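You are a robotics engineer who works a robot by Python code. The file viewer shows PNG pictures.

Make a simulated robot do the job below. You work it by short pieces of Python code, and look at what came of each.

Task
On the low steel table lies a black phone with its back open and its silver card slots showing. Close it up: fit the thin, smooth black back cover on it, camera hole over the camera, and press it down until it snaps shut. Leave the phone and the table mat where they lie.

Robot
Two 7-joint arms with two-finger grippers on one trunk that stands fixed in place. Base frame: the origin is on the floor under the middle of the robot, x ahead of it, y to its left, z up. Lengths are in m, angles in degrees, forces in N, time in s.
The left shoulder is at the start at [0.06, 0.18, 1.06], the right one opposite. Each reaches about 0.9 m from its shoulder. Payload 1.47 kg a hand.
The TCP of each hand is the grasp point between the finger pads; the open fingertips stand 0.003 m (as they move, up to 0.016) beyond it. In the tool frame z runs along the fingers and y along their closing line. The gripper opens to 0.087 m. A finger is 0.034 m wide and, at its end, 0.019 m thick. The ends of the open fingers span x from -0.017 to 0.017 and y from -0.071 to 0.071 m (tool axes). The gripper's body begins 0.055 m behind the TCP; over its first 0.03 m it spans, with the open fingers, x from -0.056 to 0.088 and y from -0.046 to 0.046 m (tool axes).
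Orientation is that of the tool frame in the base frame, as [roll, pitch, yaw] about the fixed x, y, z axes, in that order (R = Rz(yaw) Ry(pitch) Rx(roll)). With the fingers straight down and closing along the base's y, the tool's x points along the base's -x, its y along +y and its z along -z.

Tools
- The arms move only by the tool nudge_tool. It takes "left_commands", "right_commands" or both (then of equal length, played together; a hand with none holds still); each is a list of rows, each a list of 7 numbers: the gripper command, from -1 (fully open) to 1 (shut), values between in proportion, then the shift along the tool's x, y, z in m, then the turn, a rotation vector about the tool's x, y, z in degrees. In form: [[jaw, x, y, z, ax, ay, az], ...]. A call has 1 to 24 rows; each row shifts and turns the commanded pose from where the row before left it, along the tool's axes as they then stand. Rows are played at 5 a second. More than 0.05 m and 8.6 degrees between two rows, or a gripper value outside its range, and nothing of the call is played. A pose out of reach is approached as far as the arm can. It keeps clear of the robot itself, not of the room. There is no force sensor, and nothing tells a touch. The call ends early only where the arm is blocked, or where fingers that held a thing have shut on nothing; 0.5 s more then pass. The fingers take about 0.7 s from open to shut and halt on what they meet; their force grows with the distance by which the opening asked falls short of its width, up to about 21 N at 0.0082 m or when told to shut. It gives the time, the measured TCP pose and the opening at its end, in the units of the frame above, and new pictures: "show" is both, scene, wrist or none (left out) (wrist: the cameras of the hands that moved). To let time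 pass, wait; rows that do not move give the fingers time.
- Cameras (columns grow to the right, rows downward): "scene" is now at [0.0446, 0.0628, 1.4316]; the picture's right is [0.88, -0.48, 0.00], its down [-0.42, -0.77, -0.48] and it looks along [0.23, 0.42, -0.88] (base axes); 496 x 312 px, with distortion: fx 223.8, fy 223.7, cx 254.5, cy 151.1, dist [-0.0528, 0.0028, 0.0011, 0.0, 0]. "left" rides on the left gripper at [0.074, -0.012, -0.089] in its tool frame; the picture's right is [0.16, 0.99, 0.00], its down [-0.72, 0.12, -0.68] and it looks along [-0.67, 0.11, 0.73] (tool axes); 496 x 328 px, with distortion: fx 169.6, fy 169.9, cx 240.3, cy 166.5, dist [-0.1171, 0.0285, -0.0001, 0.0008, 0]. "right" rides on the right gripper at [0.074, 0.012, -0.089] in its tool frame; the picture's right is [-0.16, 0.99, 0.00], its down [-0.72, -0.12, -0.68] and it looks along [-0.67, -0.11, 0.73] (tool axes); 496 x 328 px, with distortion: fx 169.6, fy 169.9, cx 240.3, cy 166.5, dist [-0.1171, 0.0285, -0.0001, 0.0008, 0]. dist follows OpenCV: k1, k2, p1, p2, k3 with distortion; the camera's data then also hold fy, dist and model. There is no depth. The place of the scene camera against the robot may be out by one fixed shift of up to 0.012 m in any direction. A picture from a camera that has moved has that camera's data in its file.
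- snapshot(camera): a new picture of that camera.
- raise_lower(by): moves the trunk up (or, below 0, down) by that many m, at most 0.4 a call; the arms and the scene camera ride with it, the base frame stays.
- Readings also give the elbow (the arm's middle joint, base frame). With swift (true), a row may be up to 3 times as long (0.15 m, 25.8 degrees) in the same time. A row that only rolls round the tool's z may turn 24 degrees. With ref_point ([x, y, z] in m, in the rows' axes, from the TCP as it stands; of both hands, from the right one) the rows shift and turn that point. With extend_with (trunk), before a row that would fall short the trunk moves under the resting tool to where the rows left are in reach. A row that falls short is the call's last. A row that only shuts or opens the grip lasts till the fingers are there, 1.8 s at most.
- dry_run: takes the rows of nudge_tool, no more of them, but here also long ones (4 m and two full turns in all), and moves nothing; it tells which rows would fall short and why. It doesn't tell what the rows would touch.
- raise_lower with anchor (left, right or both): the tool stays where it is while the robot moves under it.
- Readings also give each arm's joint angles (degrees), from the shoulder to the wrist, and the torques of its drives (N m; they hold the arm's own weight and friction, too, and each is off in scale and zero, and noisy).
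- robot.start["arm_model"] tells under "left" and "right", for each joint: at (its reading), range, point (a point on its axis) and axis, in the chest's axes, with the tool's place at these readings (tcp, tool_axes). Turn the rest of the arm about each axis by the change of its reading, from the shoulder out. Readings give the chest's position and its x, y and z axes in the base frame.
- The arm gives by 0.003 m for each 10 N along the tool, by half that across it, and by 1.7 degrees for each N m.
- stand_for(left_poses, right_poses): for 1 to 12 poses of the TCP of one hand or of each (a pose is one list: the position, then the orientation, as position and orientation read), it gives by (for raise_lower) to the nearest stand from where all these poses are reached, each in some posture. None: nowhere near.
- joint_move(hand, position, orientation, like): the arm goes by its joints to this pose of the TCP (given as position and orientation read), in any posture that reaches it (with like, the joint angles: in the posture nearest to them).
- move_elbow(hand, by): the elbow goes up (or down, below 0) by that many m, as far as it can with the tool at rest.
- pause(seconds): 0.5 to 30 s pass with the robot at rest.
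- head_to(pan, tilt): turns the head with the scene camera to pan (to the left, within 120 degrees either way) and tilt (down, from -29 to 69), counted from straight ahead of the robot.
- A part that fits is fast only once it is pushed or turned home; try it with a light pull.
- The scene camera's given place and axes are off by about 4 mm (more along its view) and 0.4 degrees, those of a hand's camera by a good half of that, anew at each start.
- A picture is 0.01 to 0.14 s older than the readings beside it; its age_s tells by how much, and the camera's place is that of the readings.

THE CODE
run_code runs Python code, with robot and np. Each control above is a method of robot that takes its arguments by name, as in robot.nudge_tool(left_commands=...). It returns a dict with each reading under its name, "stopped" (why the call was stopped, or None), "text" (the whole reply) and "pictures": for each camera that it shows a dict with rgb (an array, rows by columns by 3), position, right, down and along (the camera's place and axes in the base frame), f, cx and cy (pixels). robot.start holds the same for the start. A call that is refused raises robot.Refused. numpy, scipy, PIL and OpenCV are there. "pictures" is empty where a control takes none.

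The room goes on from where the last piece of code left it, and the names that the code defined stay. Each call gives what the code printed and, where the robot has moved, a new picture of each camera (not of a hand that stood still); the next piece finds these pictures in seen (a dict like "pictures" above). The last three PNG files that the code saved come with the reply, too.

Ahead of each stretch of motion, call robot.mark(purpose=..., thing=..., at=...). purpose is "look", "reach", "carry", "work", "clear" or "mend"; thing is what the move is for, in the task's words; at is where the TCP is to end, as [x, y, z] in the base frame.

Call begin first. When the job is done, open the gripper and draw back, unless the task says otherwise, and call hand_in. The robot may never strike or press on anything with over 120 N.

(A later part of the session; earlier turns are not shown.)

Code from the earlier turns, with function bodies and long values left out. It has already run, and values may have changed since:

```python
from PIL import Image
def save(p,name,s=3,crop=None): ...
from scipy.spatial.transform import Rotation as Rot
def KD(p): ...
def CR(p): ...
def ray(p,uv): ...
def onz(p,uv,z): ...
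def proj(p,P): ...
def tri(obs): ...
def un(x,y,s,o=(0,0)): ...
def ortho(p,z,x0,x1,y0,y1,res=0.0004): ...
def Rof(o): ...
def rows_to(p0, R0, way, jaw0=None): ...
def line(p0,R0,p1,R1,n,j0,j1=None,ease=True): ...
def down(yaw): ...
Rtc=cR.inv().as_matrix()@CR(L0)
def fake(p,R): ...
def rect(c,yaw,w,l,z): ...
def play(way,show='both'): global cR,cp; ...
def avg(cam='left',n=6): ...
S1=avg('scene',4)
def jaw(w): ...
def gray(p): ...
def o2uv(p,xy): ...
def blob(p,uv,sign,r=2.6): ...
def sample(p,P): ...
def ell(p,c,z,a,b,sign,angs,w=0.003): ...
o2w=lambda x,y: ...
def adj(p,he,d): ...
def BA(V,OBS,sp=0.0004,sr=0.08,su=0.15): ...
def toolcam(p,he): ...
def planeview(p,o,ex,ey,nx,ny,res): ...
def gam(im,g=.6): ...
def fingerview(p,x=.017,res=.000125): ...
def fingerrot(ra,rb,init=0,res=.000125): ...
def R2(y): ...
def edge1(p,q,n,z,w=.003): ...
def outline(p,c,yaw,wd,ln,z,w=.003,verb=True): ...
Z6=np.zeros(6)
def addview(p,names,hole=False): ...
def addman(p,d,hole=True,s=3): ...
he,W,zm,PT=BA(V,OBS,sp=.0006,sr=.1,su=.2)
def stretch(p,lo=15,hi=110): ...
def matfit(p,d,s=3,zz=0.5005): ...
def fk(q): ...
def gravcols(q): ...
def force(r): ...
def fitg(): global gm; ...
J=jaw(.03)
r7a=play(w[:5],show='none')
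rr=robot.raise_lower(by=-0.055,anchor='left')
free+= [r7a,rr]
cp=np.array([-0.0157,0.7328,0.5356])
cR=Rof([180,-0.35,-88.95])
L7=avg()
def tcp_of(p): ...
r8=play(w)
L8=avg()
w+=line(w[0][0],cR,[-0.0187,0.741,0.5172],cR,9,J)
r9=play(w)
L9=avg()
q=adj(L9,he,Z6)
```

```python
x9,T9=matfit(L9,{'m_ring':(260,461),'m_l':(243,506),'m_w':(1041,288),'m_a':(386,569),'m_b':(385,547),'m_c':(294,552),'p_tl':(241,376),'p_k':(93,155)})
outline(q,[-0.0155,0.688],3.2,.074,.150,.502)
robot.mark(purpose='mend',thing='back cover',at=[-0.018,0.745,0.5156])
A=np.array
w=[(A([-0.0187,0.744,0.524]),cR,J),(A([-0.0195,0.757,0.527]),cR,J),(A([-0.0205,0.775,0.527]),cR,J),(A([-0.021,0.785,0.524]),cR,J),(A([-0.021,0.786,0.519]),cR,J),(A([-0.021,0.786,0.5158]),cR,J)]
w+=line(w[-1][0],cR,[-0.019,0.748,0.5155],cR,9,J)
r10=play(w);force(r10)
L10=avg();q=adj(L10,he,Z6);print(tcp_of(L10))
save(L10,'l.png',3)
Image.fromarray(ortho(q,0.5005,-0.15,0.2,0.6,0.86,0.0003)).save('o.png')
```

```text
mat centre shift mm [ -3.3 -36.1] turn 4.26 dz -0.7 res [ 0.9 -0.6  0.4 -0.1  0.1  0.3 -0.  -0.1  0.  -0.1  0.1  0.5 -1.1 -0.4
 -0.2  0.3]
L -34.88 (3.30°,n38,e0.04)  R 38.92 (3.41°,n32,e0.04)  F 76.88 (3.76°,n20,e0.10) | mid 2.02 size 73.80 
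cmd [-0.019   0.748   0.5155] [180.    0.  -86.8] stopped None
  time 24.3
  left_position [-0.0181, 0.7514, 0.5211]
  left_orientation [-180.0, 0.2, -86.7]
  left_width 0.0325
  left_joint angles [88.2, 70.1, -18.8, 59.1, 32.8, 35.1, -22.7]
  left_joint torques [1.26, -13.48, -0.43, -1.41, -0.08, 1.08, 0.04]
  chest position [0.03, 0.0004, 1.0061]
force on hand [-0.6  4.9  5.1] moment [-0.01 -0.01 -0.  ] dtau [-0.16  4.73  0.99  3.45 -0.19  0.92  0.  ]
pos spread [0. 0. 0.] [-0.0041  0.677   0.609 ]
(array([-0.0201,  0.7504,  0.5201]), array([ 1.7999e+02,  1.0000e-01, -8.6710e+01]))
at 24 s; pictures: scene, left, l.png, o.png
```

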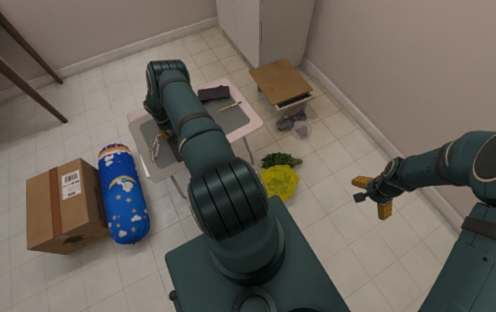

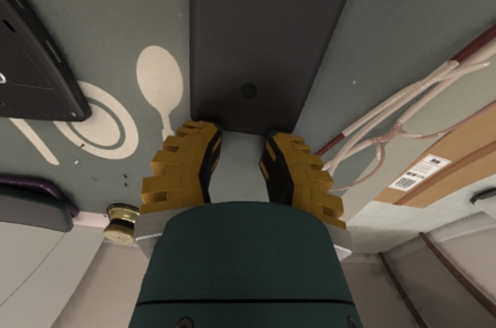

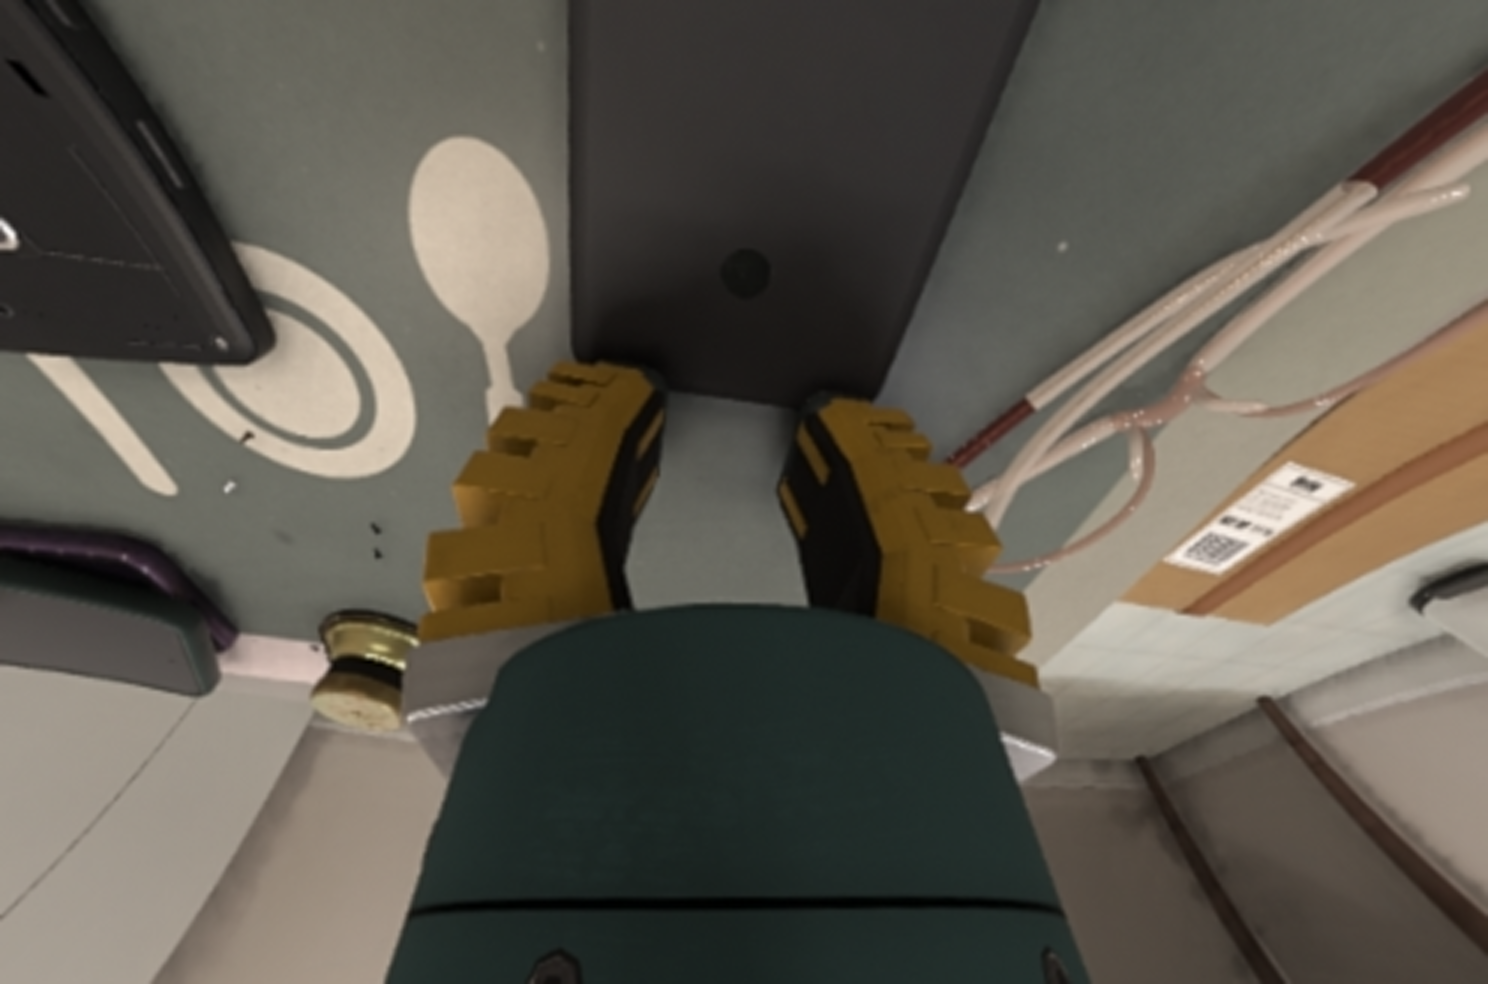

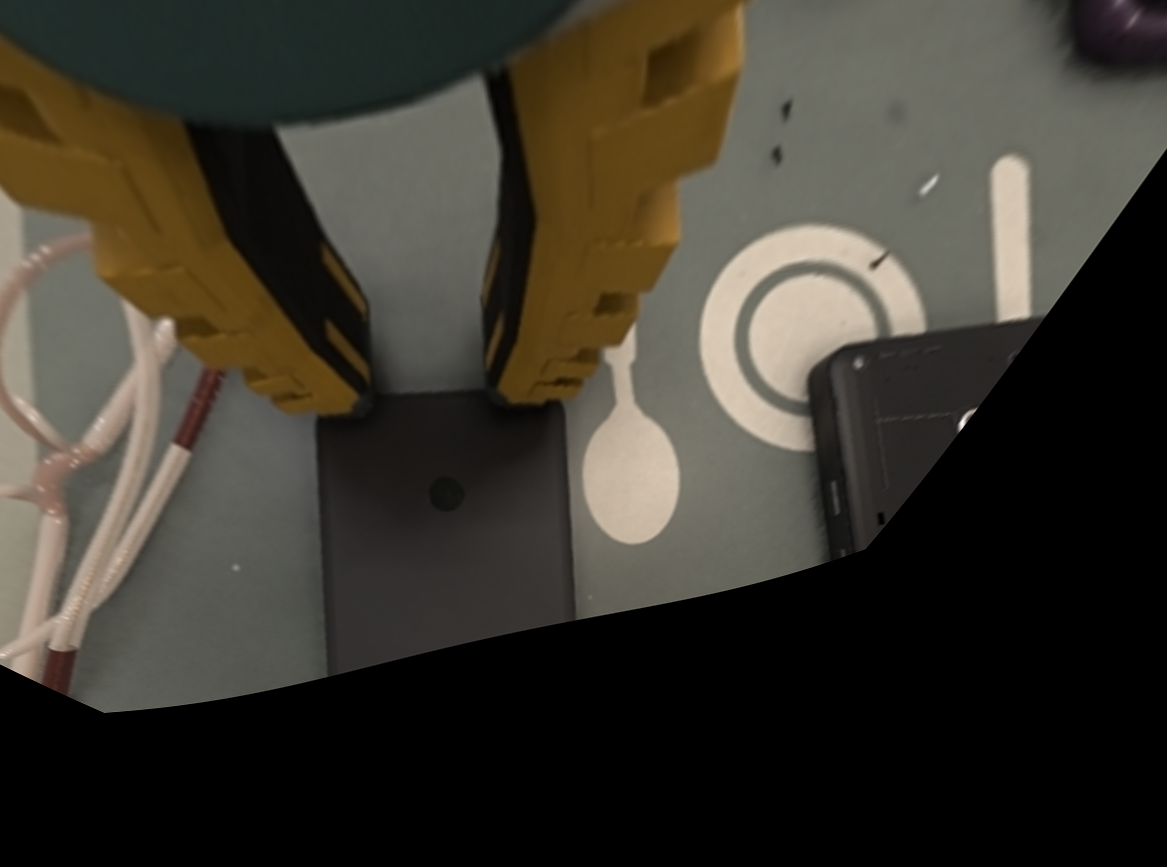

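```python
robot.mark(purpose='mend',thing='back cover',at=[-0.016,0.715,0.5155])
w=[(A([-0.0187,0.756,0.5205]),cR,J),(A([-0.0187,0.7605,0.519]),cR,J),(A([-0.0187,0.7605,0.515]),cR,J),(A([-0.0187,0.7595,0.513]),cR,J)]
w+=line(w[-1][0],cR,[-0.0175,0.738,0.513],cR,8,J,ease=False)
r11=play(w);force(r11)
L11=avg();q=adj(L11,he,Z6);print(tcp_of(L11))
Image.fromarray(ortho(q,0.5005,-0.15,0.2,0.6,0.86,0.0003)).save('o.png')
```

```text
cmd [-0.0175  0.738   0.513 ] [180.    0.  -86.8] stopped None
  time 27.0
  left_position [-0.0173, 0.7382, 0.5156]
  left_orientation [-179.9, 0.0, -86.7]
  left_width 0.0325
  left_joint angles [88.2, 69.3, -17.7, 62.3, 33.1, 32.8, -23.9]
  left_joint torques [1.32, -15.21, -0.68, -2.49, -0.01, 0.6, 0.02]
  chest position [0.03, 0.0004, 1.0061]
force on hand [-0.3  2.5  4. ] moment [-0.02 -0.01  0.02] dtau [-0.09  2.79  0.68  2.18 -0.12  0.44 -0.02]
pos spread [0. 0. 0.] [-6.000e-04  6.652e-01  6.047e-01]
(array([-0.0165,  0.7382,  0.5155]), array([-1.7991e+02, -1.1000e-01, -8.6710e+01]))
at 27 s; pictures: scene, left, o.png
```

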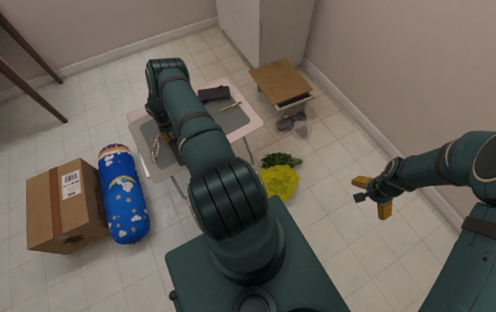

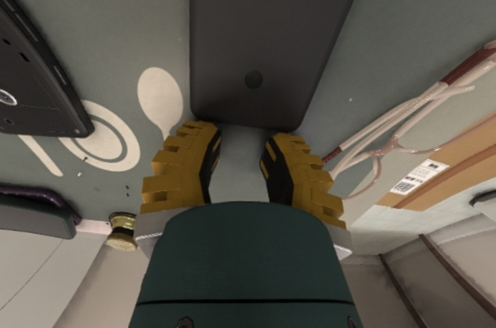

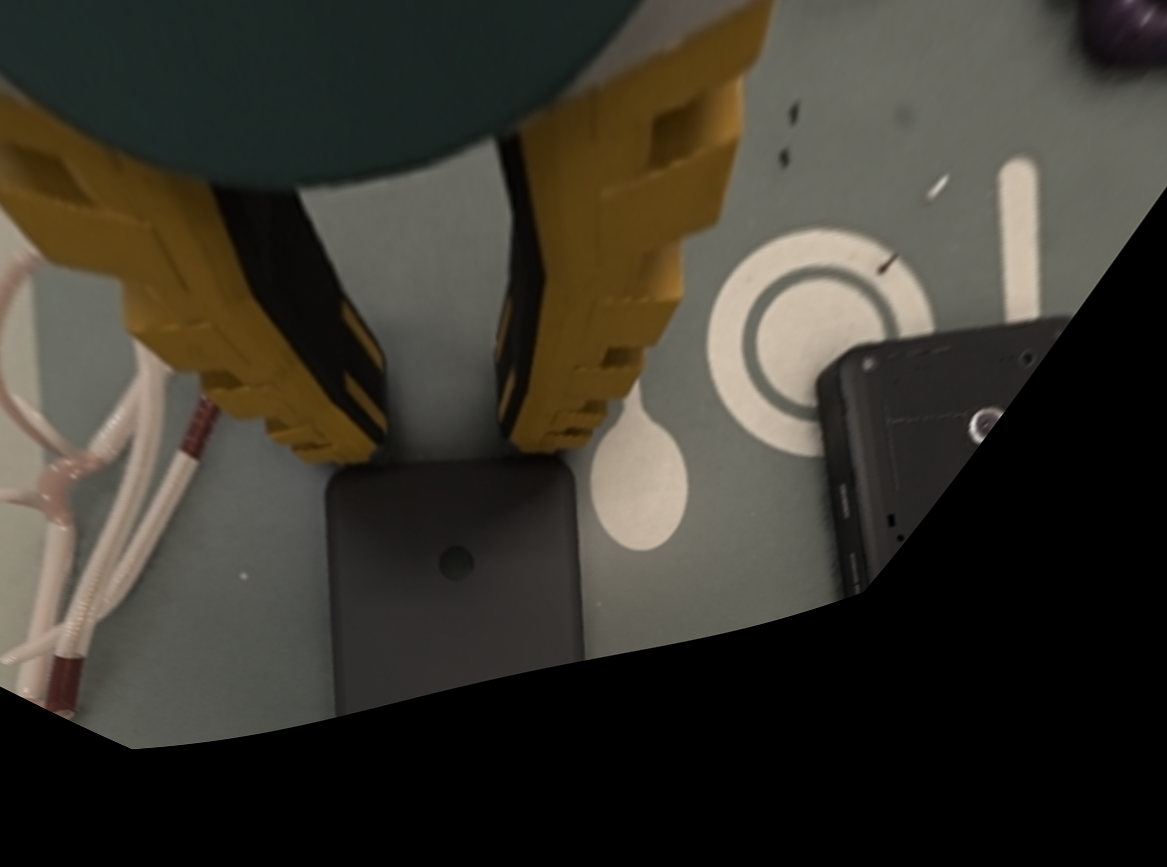

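```python
def o3(p,xy,x0=-0.15,y1=0.86): 
    uv=proj(adj(p,he,Z6),[x0+xy[0]*.0003,y1-xy[1]*.0003,0.5005])[0];return tuple((uv+.5)*3-.5)
x11,T11=matfit(L11,{k:o3(L11,v) for k,v in {'m_ring':(887,263),'m_l':(938,186),'m_w':(244,576),'m_a':(795,113),'m_b':(785,157),'m_c':(905,116),'p_tl':(868,363),'p_k':(891,520)}.items()})
c0=np.array([0.1,0.8])
def inv(x,P): return (np.array(P)-c0-x[:2])@R2(x[2])+c0
tgt=inv(x11,cp[:2]);print(tgt)
w=line(cp-[0,0,.0004],cR,[*tgt,0.5124],down(3.2-x11[2]),10,J)
d=robot.dry_run(left_commands=rows_to(cp,cR,w))['text'];print(d)
if 'every row' in d and 0.04<tgt[1]-cp[1]<0.052:
    robot.mark(purpose='mend',thing='table mat',at=[float(tgt[0]),float(tgt[1]),0.5155])
    r12=play(w);force(r12)
    L12=avg();q=adj(L12,he,Z6);print(tcp_of(L12))
    Image.fromarray(ortho(q,0.5005,-0.15,0.2,0.64,0.90,0.0003)).save('o.png')
    S12=avg('scene',4)
    Image.fromarray(np.vstack([ortho(p,0.4995,-0.26,0.45,0.53,1.08,0.0009) for p in (S1,S12)])).save('s.png')
```

```text
mat centre shift mm [ -2.6 -39.7] turn 4.6 dz 0.1 res [ 0.5 -0.6  0.6 -0.2 -0.   0.3 -0.  -0.   0.1 -0.1  0.2  0.3 -0.4  0.
 -0.2  0. ]
[-0.01633846  0.78701805]
every row is in reach
cmd [-0.0163  0.787   0.5124] [-180.     0.   -91.4] stopped None
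  time 29.4
  left_position [-0.016, 0.787, 0.5148]
  left_orientation [-179.8, -0.1, -91.4]
  left_width 0.0327
  left_joint angles [89.6, 77.2, -20.5, 41.8, 29.8, 44.5, -20.4]
  left_joint torques [0.87, -17.52, -0.71, -5.54, 0.33, -0.59, 0.04]
  chest position [0.0307, -0.0011, 1.0049]
force on hand [-0.1 -3.8  6.1] moment [-0.01  0.01 -0.  ] dtau [-0.6   1.31  0.43  0.05  0.21 -0.75  0.  ]
pos spread [0. 0. 0.] [-0.006   0.7122  0.6047]
(array([-0.0157,  0.7863,  0.5156]), array([-1.7977e+02, -6.0000e-02, -9.1320e+01]))
pos spread [0. 0. 0.] [0.0447 0.0617 1.377 ]
at 29 s; pictures: scene, left, o.png, s.png
```

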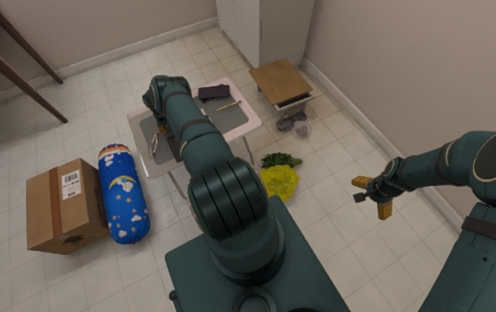

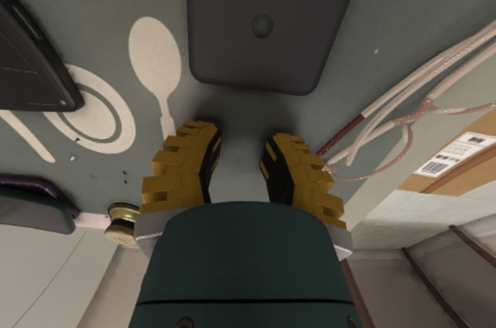

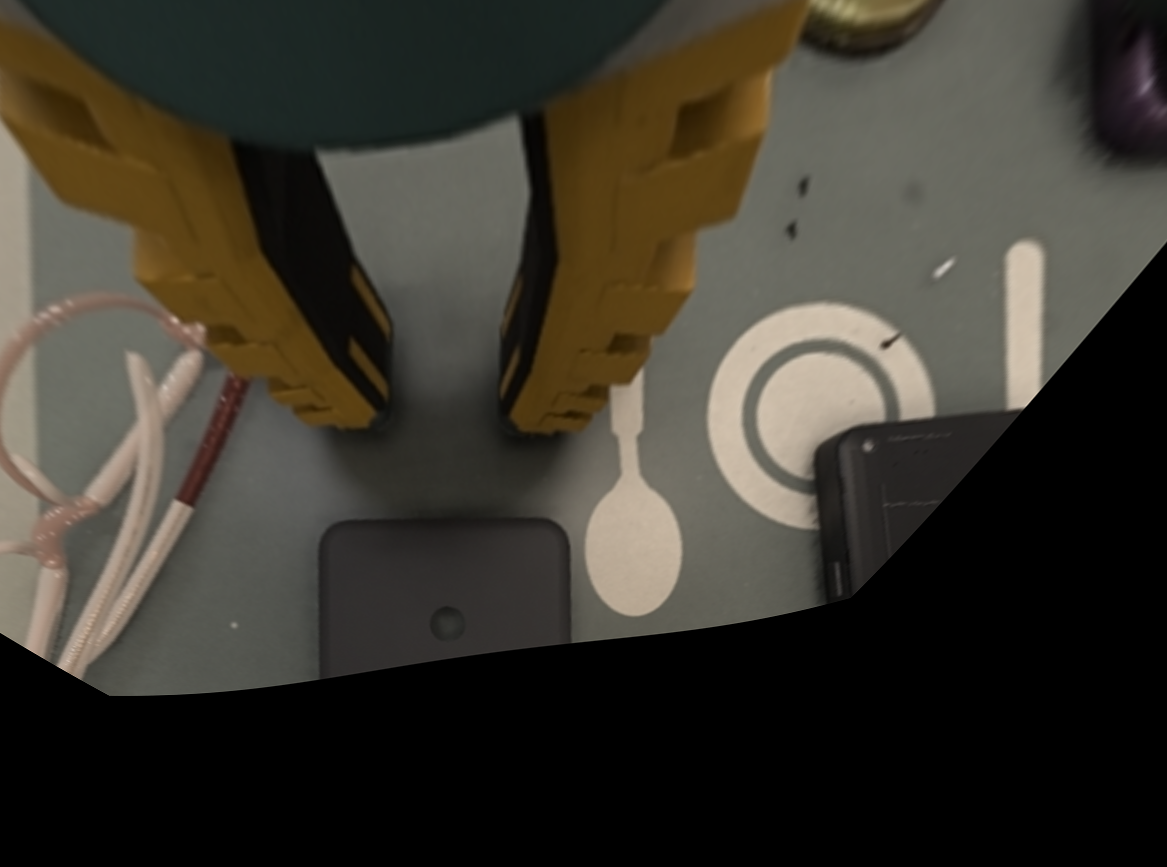

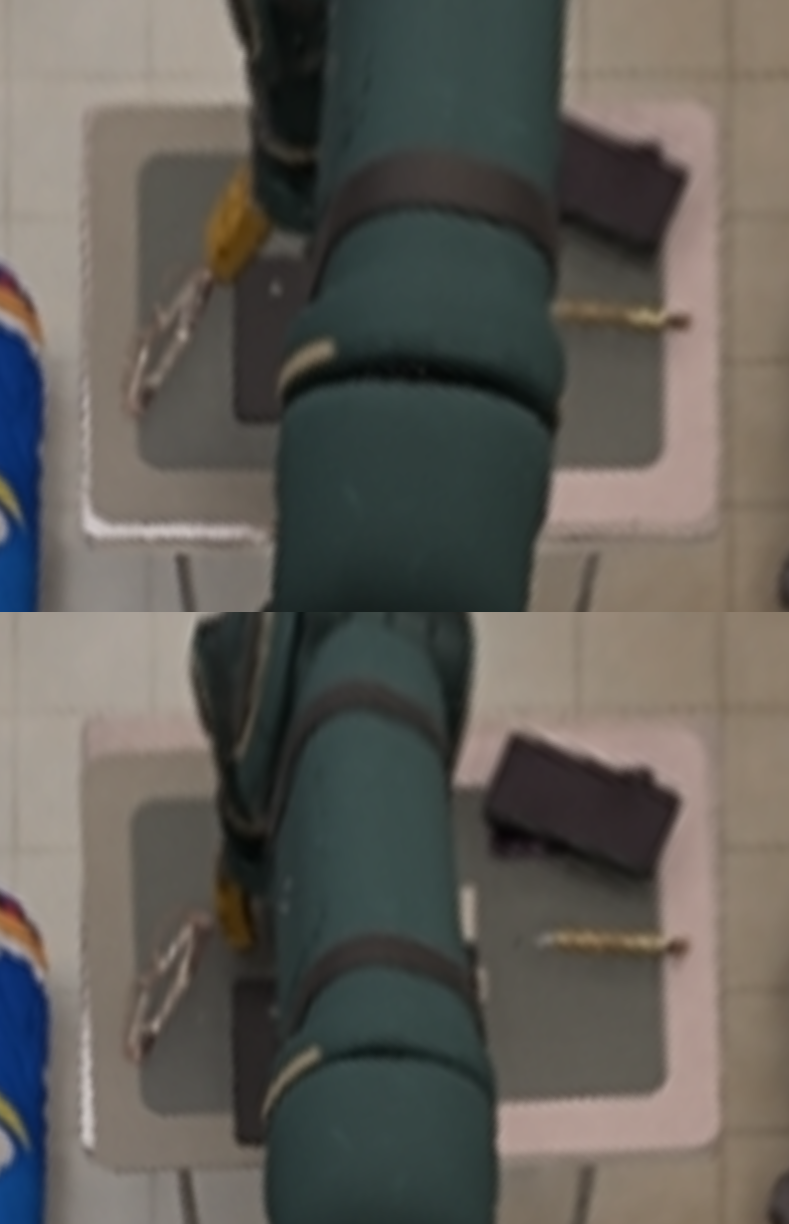

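```python
x12,T12=matfit(L12,{k:o3(L12,v,y1=.90) for k,v in {'m_ring':(889,341),'m_l':(943,268),'m_w':(234,625),'m_a':(804,186),'m_b':(792,230),'m_c':(913,191),'p_tl':(868,446)}.items()})
robot.mark(purpose='mend',thing='back cover',at=[-0.0158,0.705,0.5155])
tR=down(0.8)
w=[(A([-0.0164,0.785,0.5175]),down(-1.2),J),(A([-0.0168,0.775,0.518]),down(0),J),(A([-0.017,0.767,0.5165]),tR,J),(A([-0.017,0.7645,0.5134]),tR,J)]
w+=line(w[-1][0],tR,[-0.016,0.705,0.5135],tR,19,J,ease=False)
r13=play(w);force(r13)
L13=avg();q=adj(L13,he,Z6);print(tcp_of(L13))
Image.fromarray(ortho(q,0.5005,-0.15,0.22,0.6,0.88,0.0003)).save('o.png')
```

```text
mat centre shift mm [ -2.4 -22. ] turn 2.21 dz 0.2 res [ 0.1 -0.4  0.3  0.8  0.1 -0.  -0.2 -0.  -0.4 -0.3 -0.6 -0.2  0.1  0.7]
cmd [-0.016   0.705   0.5135] [180.    0.  -89.2] stopped None
  time 34.2
  left_position [-0.0164, 0.7072, 0.5155]
  left_orientation [-179.8, 0.2, -89.3]
  left_width 0.0325
  left_joint angles [89.5, 65.6, -13.7, 72.3, 32.9, 25.7, -30.2]
  left_joint torques [1.16, -14.16, -0.86, -2.11, 0.02, 0.72, 0.08]
  chest position [0.0294, -0.0006, 1.0062]
force on hand [-0.2  3.1  3.1] moment [ 0.   -0.01 -0.04] dtau [-0.28  3.26  0.21  2.04 -0.09  0.56  0.04]
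pos spread [0. 0. 0.] [-0.0049  0.6326  0.6041]
(array([-0.0173,  0.7066,  0.5152]), array([-1.7982e+02,  1.1000e-01, -8.9340e+01]))
at 34 s; pictures: scene, left, o.png
```

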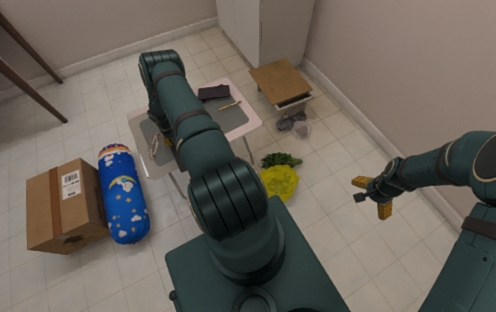

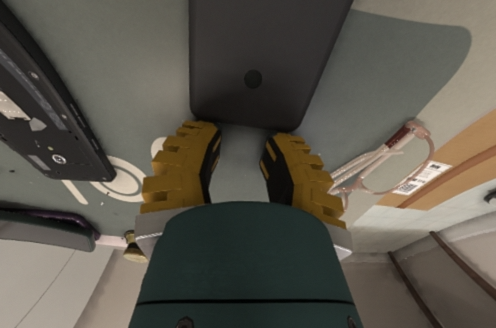

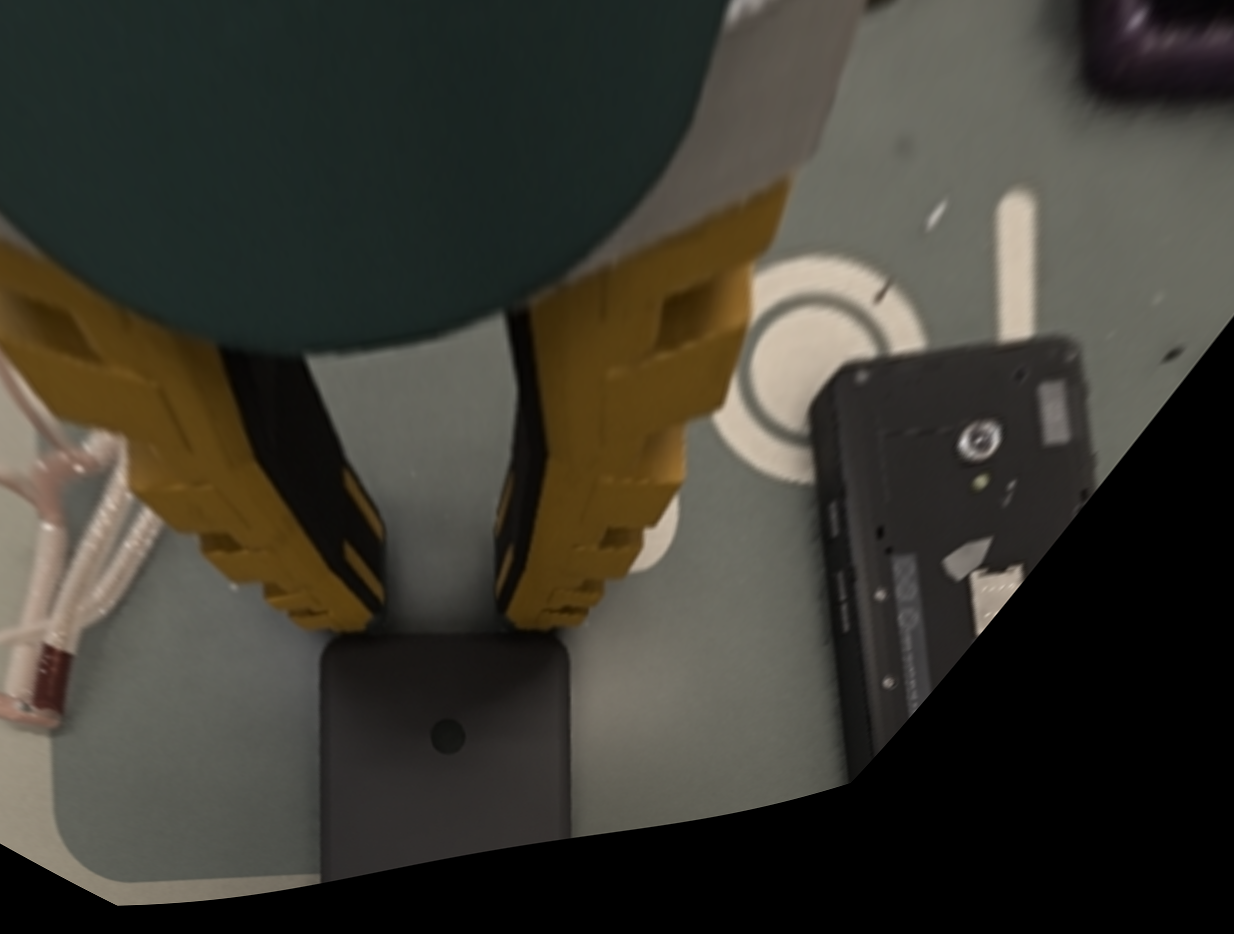

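```python
x13,T13=matfit(L13,{k:o3(L13,v,y1=.88) for k,v in {'m_ring':(883,290),'m_l':(937,213),'m_c':(905,147),'m_pen':(1171,355),'p_tl':(862,376),'p_flash':(981,482),'p_s1':(880,595),'p_s2':(888,683),'p_k':(881,533)}.items()})
tgt=inv(x13,cp[:2])+[0,0.005];print(tgt)
robot.mark(purpose='mend',thing='table mat',at=[float(tgt[0]),float(tgt[1]),0.5155])
w=[(cp+[0,0.001,-.003],cR,J),(cp+[0,0.002,-.006],cR,J)]
w+=line(w[-1][0],cR,[*tgt,0.5075],down(0.8-x13[2]),10,J)
r14=play(w);force(r14)
L14=avg();q=adj(L14,he,Z6);print(tcp_of(L14))
Image.fromarray(ortho(q,0.5005,-0.15,0.22,0.62,0.90,0.0003)).save('o.png')
S14=avg('scene',4)
Image.fromarray(np.vstack([ortho(p,0.4995,-0.26,0.45,0.53,1.08,0.0009) for p in (S1,S14)])).save('s.png')
```

```text
mat centre shift mm [ -4.4 -27. ] turn 3.0 dz -0.1 res [ 0.8 -0.3  0.4  0.1 -0.1  0.4 -0.1 -0.4  0.1  0.1 -0.1  0.  -0.3  0.1
  0.2  0.1 -0.2 -0.5]
[-0.01497795  0.74291931]
cmd [-0.015   0.7429  0.5075] [180.    0.  -92.2] stopped None
  time 37.0
  left_position [-0.0172, 0.7385, 0.5151]
  left_orientation [-179.7, -0.4, -92.2]
  left_width 0.0332
  left_joint angles [89.0, 69.9, -16.4, 60.8, 30.5, 33.6, -27.5]
  left_joint torques [-0.43, -14.06, -0.09, -6.24, 0.45, -1.52, 0.01]
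  chest position [0.0289, -0.0026, 1.0065]
force on hand [-0.1 -8.9 14.9] moment [ 0.01 -0.04  0.04] dtau [-1.86  4.    1.12 -1.48  0.34 -1.69 -0.03]
pos spread [0. 0. 0.] [-0.0076  0.6672  0.6052]
(array([-0.0163,  0.7408,  0.5155]), array([-179.73,   -0.49,  -92.11]))
pos spread [0. 0. 0.] [0.0445 0.0604 1.3771]
at 37 s; pictures: scene, left, o.png, s.png
```

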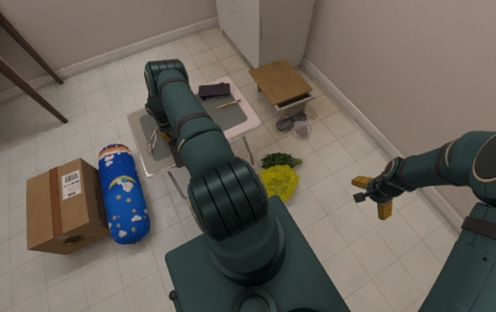

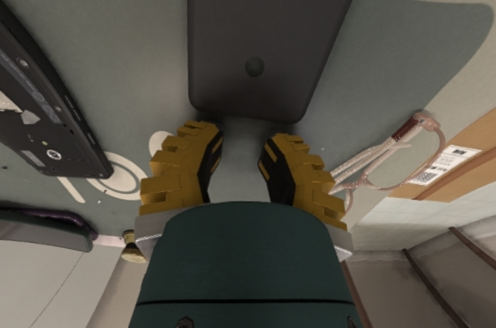

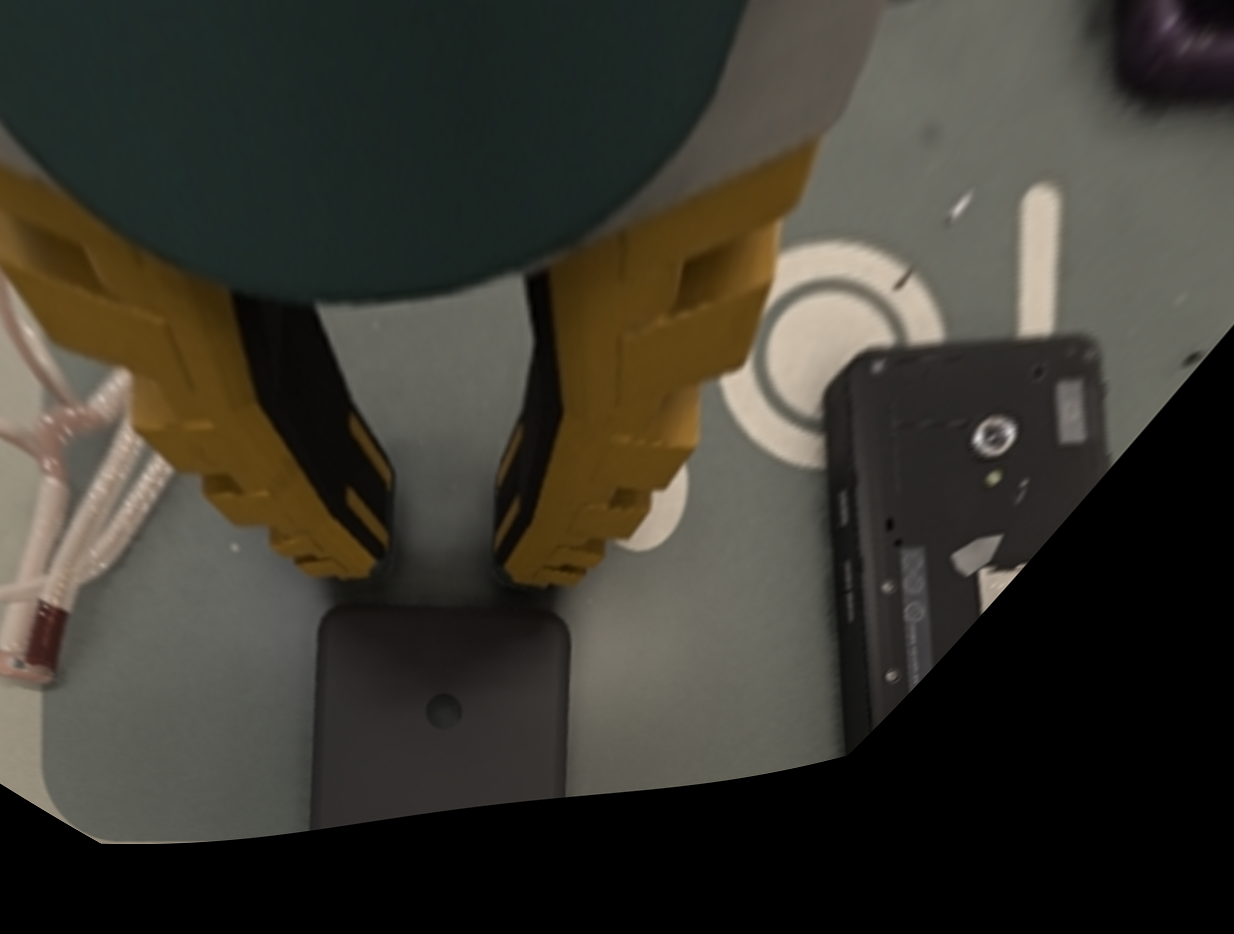

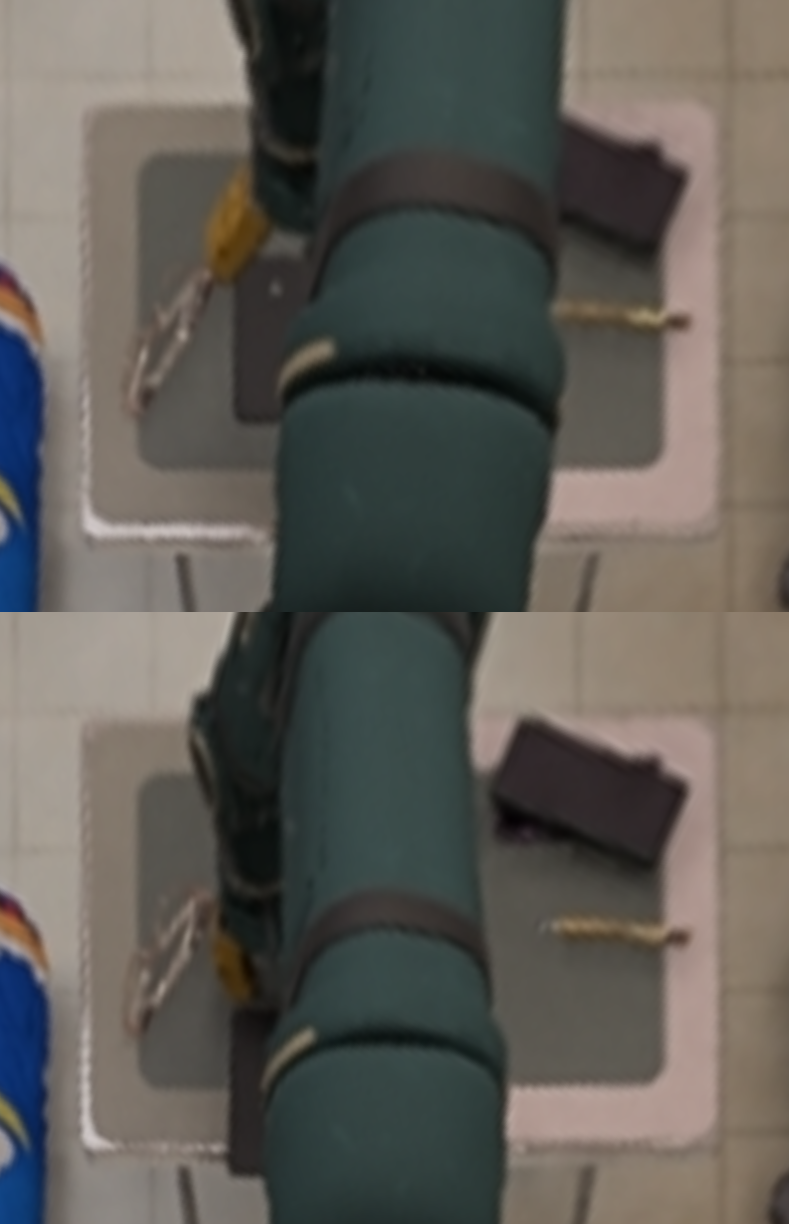

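```python
x14,T14=matfit(L14,{k:o3(L14,v,y1=.90) for k,v in {'m_ring':(903,280),'m_l':(961,205),'m_c':(931,132),'m_pen':(1192,359),'m_w':(235,547),'p_tl':(878,367),'p_flash':(994,478),'p_s1':(887,586),'p_s2':(892,677),'p_k':(890,525)}.items()})
tgt=inv(x14,cp[:2])+[0,0.003];print(tgt)
assert 0.002<tgt[1]-cp[1]<0.012 and abs(tgt[0]-cp[0])<.003
robot.mark(purpose='mend',thing='table mat',at=[float(tgt[0]),float(tgt[1])-.003,0.5155])
r15a=play(line(cp,cR,[*tgt,0.5075],cR,3,J),show='none')
robot.mark(purpose='mend',thing='back cover',at=[-0.0165,0.709,0.5155])
tR=down(-1.5)
w=[(A([-0.016,tgt[1]-.003,0.513]),cR,J),(A([-0.016,tgt[1]-.004,0.5158]),down(-2),J),(A([-0.016,tgt[1]-.008,0.5138]),tR,J)]
w+=line(w[-1][0],tR,[-0.0165,0.708,0.5135],tR,11,J,ease=False)
r15=play(w);force(r15)
L15=avg();q=adj(L15,he,Z6);print(tcp_of(L15))
Image.fromarray(ortho(q,0.5005,-0.15,0.22,0.6,0.88,0.0003)).save('o.png')
S15=avg('scene',4)
Image.fromarray(np.vstack([ortho(p,0.4995,-0.26,0.45,0.50,1.05,0.0009) for p in (S1,S15)])).save('s.png')
```

```text
mat centre shift mm [-0.1 -4.1] turn 0.47 dz 0.8 res [ 0.1  0.4  0.4  0.2  0.   0.4  0.4  0.1 -0.1  0.5 -0.4 -0.3 -1.3 -0.8
 -2.  -1.   0.3  0.1 -0.  -0.2]
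[-0.01531458  0.75094439]
cmd [-0.0153  0.7509  0.5075] [180.    0.  -92.2] stopped None
  time 37.9
  left_position [-0.017, 0.7491, 0.5143]
  left_orientation [-179.6, -0.2, -92.4]
  left_width 0.0332
  left_joint angles [89.0, 71.1, -17.1, 57.4, 30.1, 35.7, -26.4]
  left_joint torques [0.06, -14.52, 0.02, -5.52, 0.61, -1.54, 0.12]
  chest position [0.0291, -0.0026, 1.0065]
cmd [-0.0165  0.708   0.5135] [180.    0.  -91.5] stopped None
  time 41.4
  left_position [-0.0177, 0.7098, 0.5157]
  left_orientation [-179.7, -0.1, -91.7]
  left_width 0.0321
  left_joint angles [89.1, 65.5, -14.6, 72.0, 34.0, 26.6, -32.9]
  left_joint torques [1.66, -15.23, -0.66, -2.99, 0.07, 0.71, 0.12]
  chest position [0.0296, 0.0001, 1.0031]
force on hand [-0.6  2.5  1.1] moment [ 0.02  0.01 -0.07] dtau [ 0.23  2.23  0.5   1.19 -0.05  0.55  0.08]
pos spread [0. 0. 0.] [-0.0087  0.635   0.6047]
(array([-0.0181,  0.7092,  0.5156]), array([-1.7983e+02, -6.0000e-02, -9.1640e+01]))
pos spread [0. 0. 0.] [0.0445 0.0627 1.3743]
at 41 s; pictures: scene, left, o.png, s.png
```

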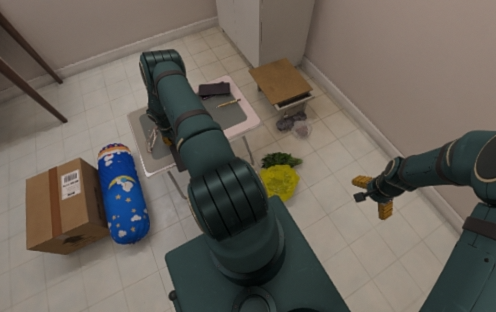

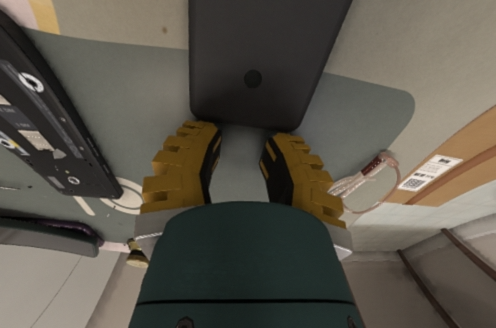

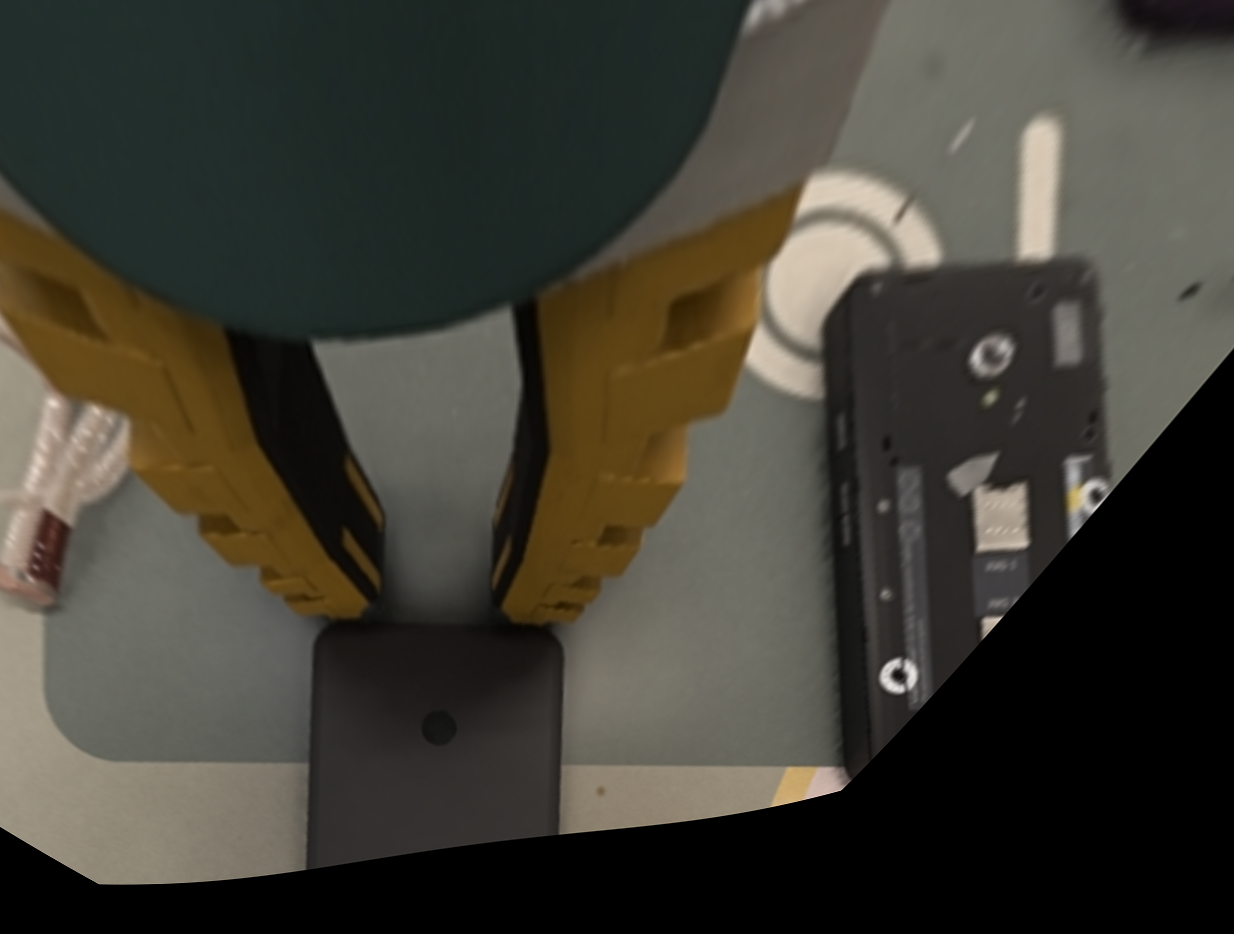

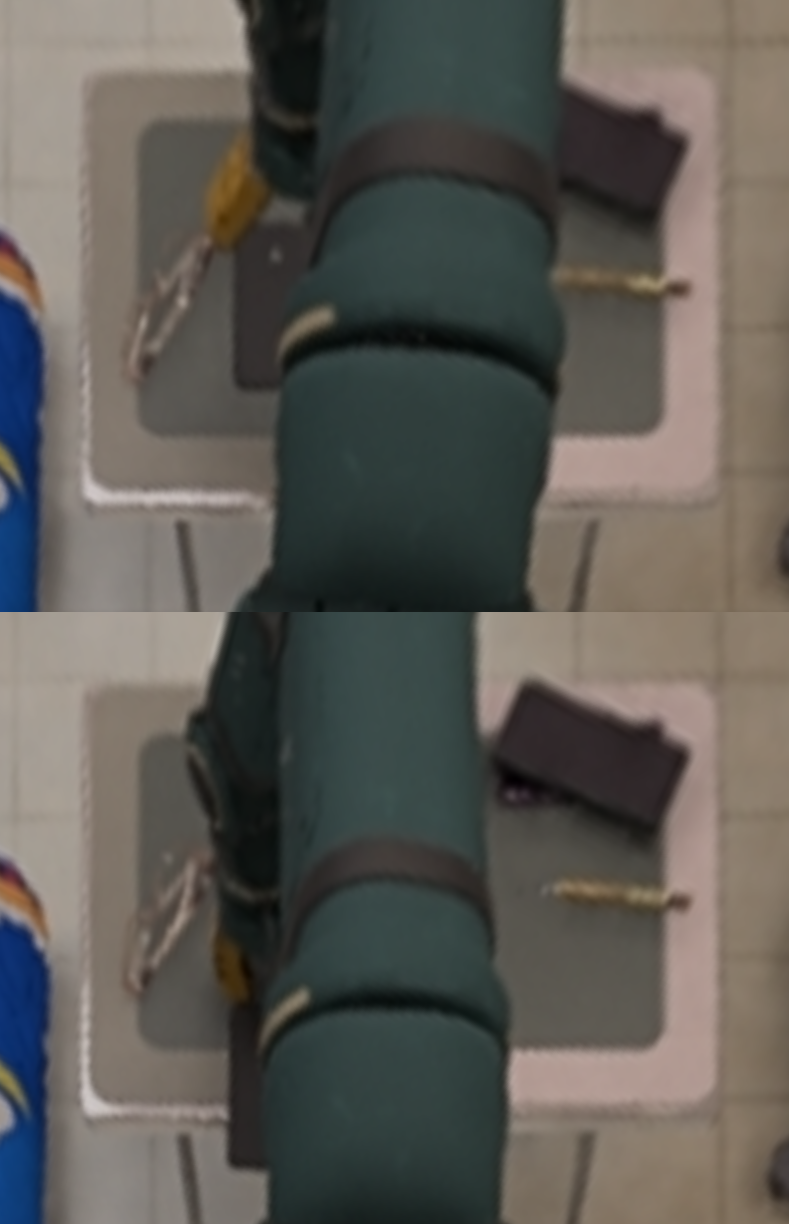

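```python
x15,T15=matfit(L15,{k:o3(L15,v,y1=.88) for k,v in {'m_ring':(904,208),'m_l':(962,135),'m_pen':(1190,291),'t_dot':(600,791),'p_tl':(876,288),'p_flash':(991,398),'p_s1':(883,506),'p_s2':(886,595),'p_k':(887,443)}.items()})
outline(q,[-0.0202,0.6165],-1.4,.074,.150,.502)
robot.mark(purpose='reach',thing='back cover',at=[-0.0212,0.571,0.508])
O=jaw(.073);tR=down(-1.4)
w=[(A([-0.017,0.7115,0.519]),cR,J),(A([-0.017,0.710,0.528]),cR,jaw(.045)),(A([-0.0175,0.698,0.534]),tR,jaw(.06)),(A([-0.018,0.675,0.536]),tR,O),(A([-0.019,0.645,0.536]),tR,O),(A([-0.0195,0.615,0.534]),tR,O),(A([-0.020,0.590,0.530]),tR,O),(A([-0.0205,0.575,0.526]),tR,O),(A([-0.0205,0.570,0.522]),tR,O)]
r16=play(w);force(r16)
L16=avg();q=adj(L16,he,Z6);print(tcp_of(L16))
outline(q,[-0.0202,0.6165],-1.4,.074,.150,.502)
save(L16,'l.png',3)
Image.fromarray(ortho(q,0.4995,-0.17,0.15,0.50,0.72,0.00025)).save('o.png')
Image.fromarray(fingerview(L16)[0]).save('b.png')
```

```text
mat centre shift mm [-0.  -2.3] turn -0.16 dz 0.4 res [ 0.8 -0.3  0.6  0.1  0.3  0.   0.2  0.4 -0.   0.2 -0.5 -0.1 -0.7 -0.1
 -0.3 -0.1 -0.  -0.1]
L -37.53 (-1.75°,n30,e0.03)  R 36.96 (-1.69°,n24,e0.06)  F 75.82 (-1.78°,n21,e0.09) | mid -0.28 size 74.50 
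cmd [-0.0205  0.57    0.522 ] [180.    0.  -91.4] stopped None
  time 43.4
  left_position [-0.0208, 0.5699, 0.5236]
  left_orientation [-179.7, -0.2, -91.6]
  left_width 0.074
  left_joint angles [103.8, 56.9, 5.0, 103.7, 34.3, 0.0, -47.6]
  left_joint torques [2.68, -14.83, 0.42, -1.49, 0.07, 0.1, -0.01]
  chest position [0.0296, 0.0002, 1.003]
force on hand [ 0.6  0.5 -0.4] moment [-0.01 -0.01  0.04] dtau [ 0.79  0.02 -0.26  0.31 -0.04 -0.06 -0.05]
pos spread [0. 0. 0.] [-0.0119  0.4979  0.6119]
(array([-0.0215,  0.5719,  0.5227]), array([-1.7985e+02, -1.6000e-01, -9.1560e+01]))
L -36.45 (-1.74°,n48,e0.06)  R 37.48 (-2.10°,n43,e0.10)  N -75.15 (-1.76°,n25,e0.06) | mid 0.51 size 73.93
at 43 s; pictures: scene, left, l.png, o.png, b.png
```

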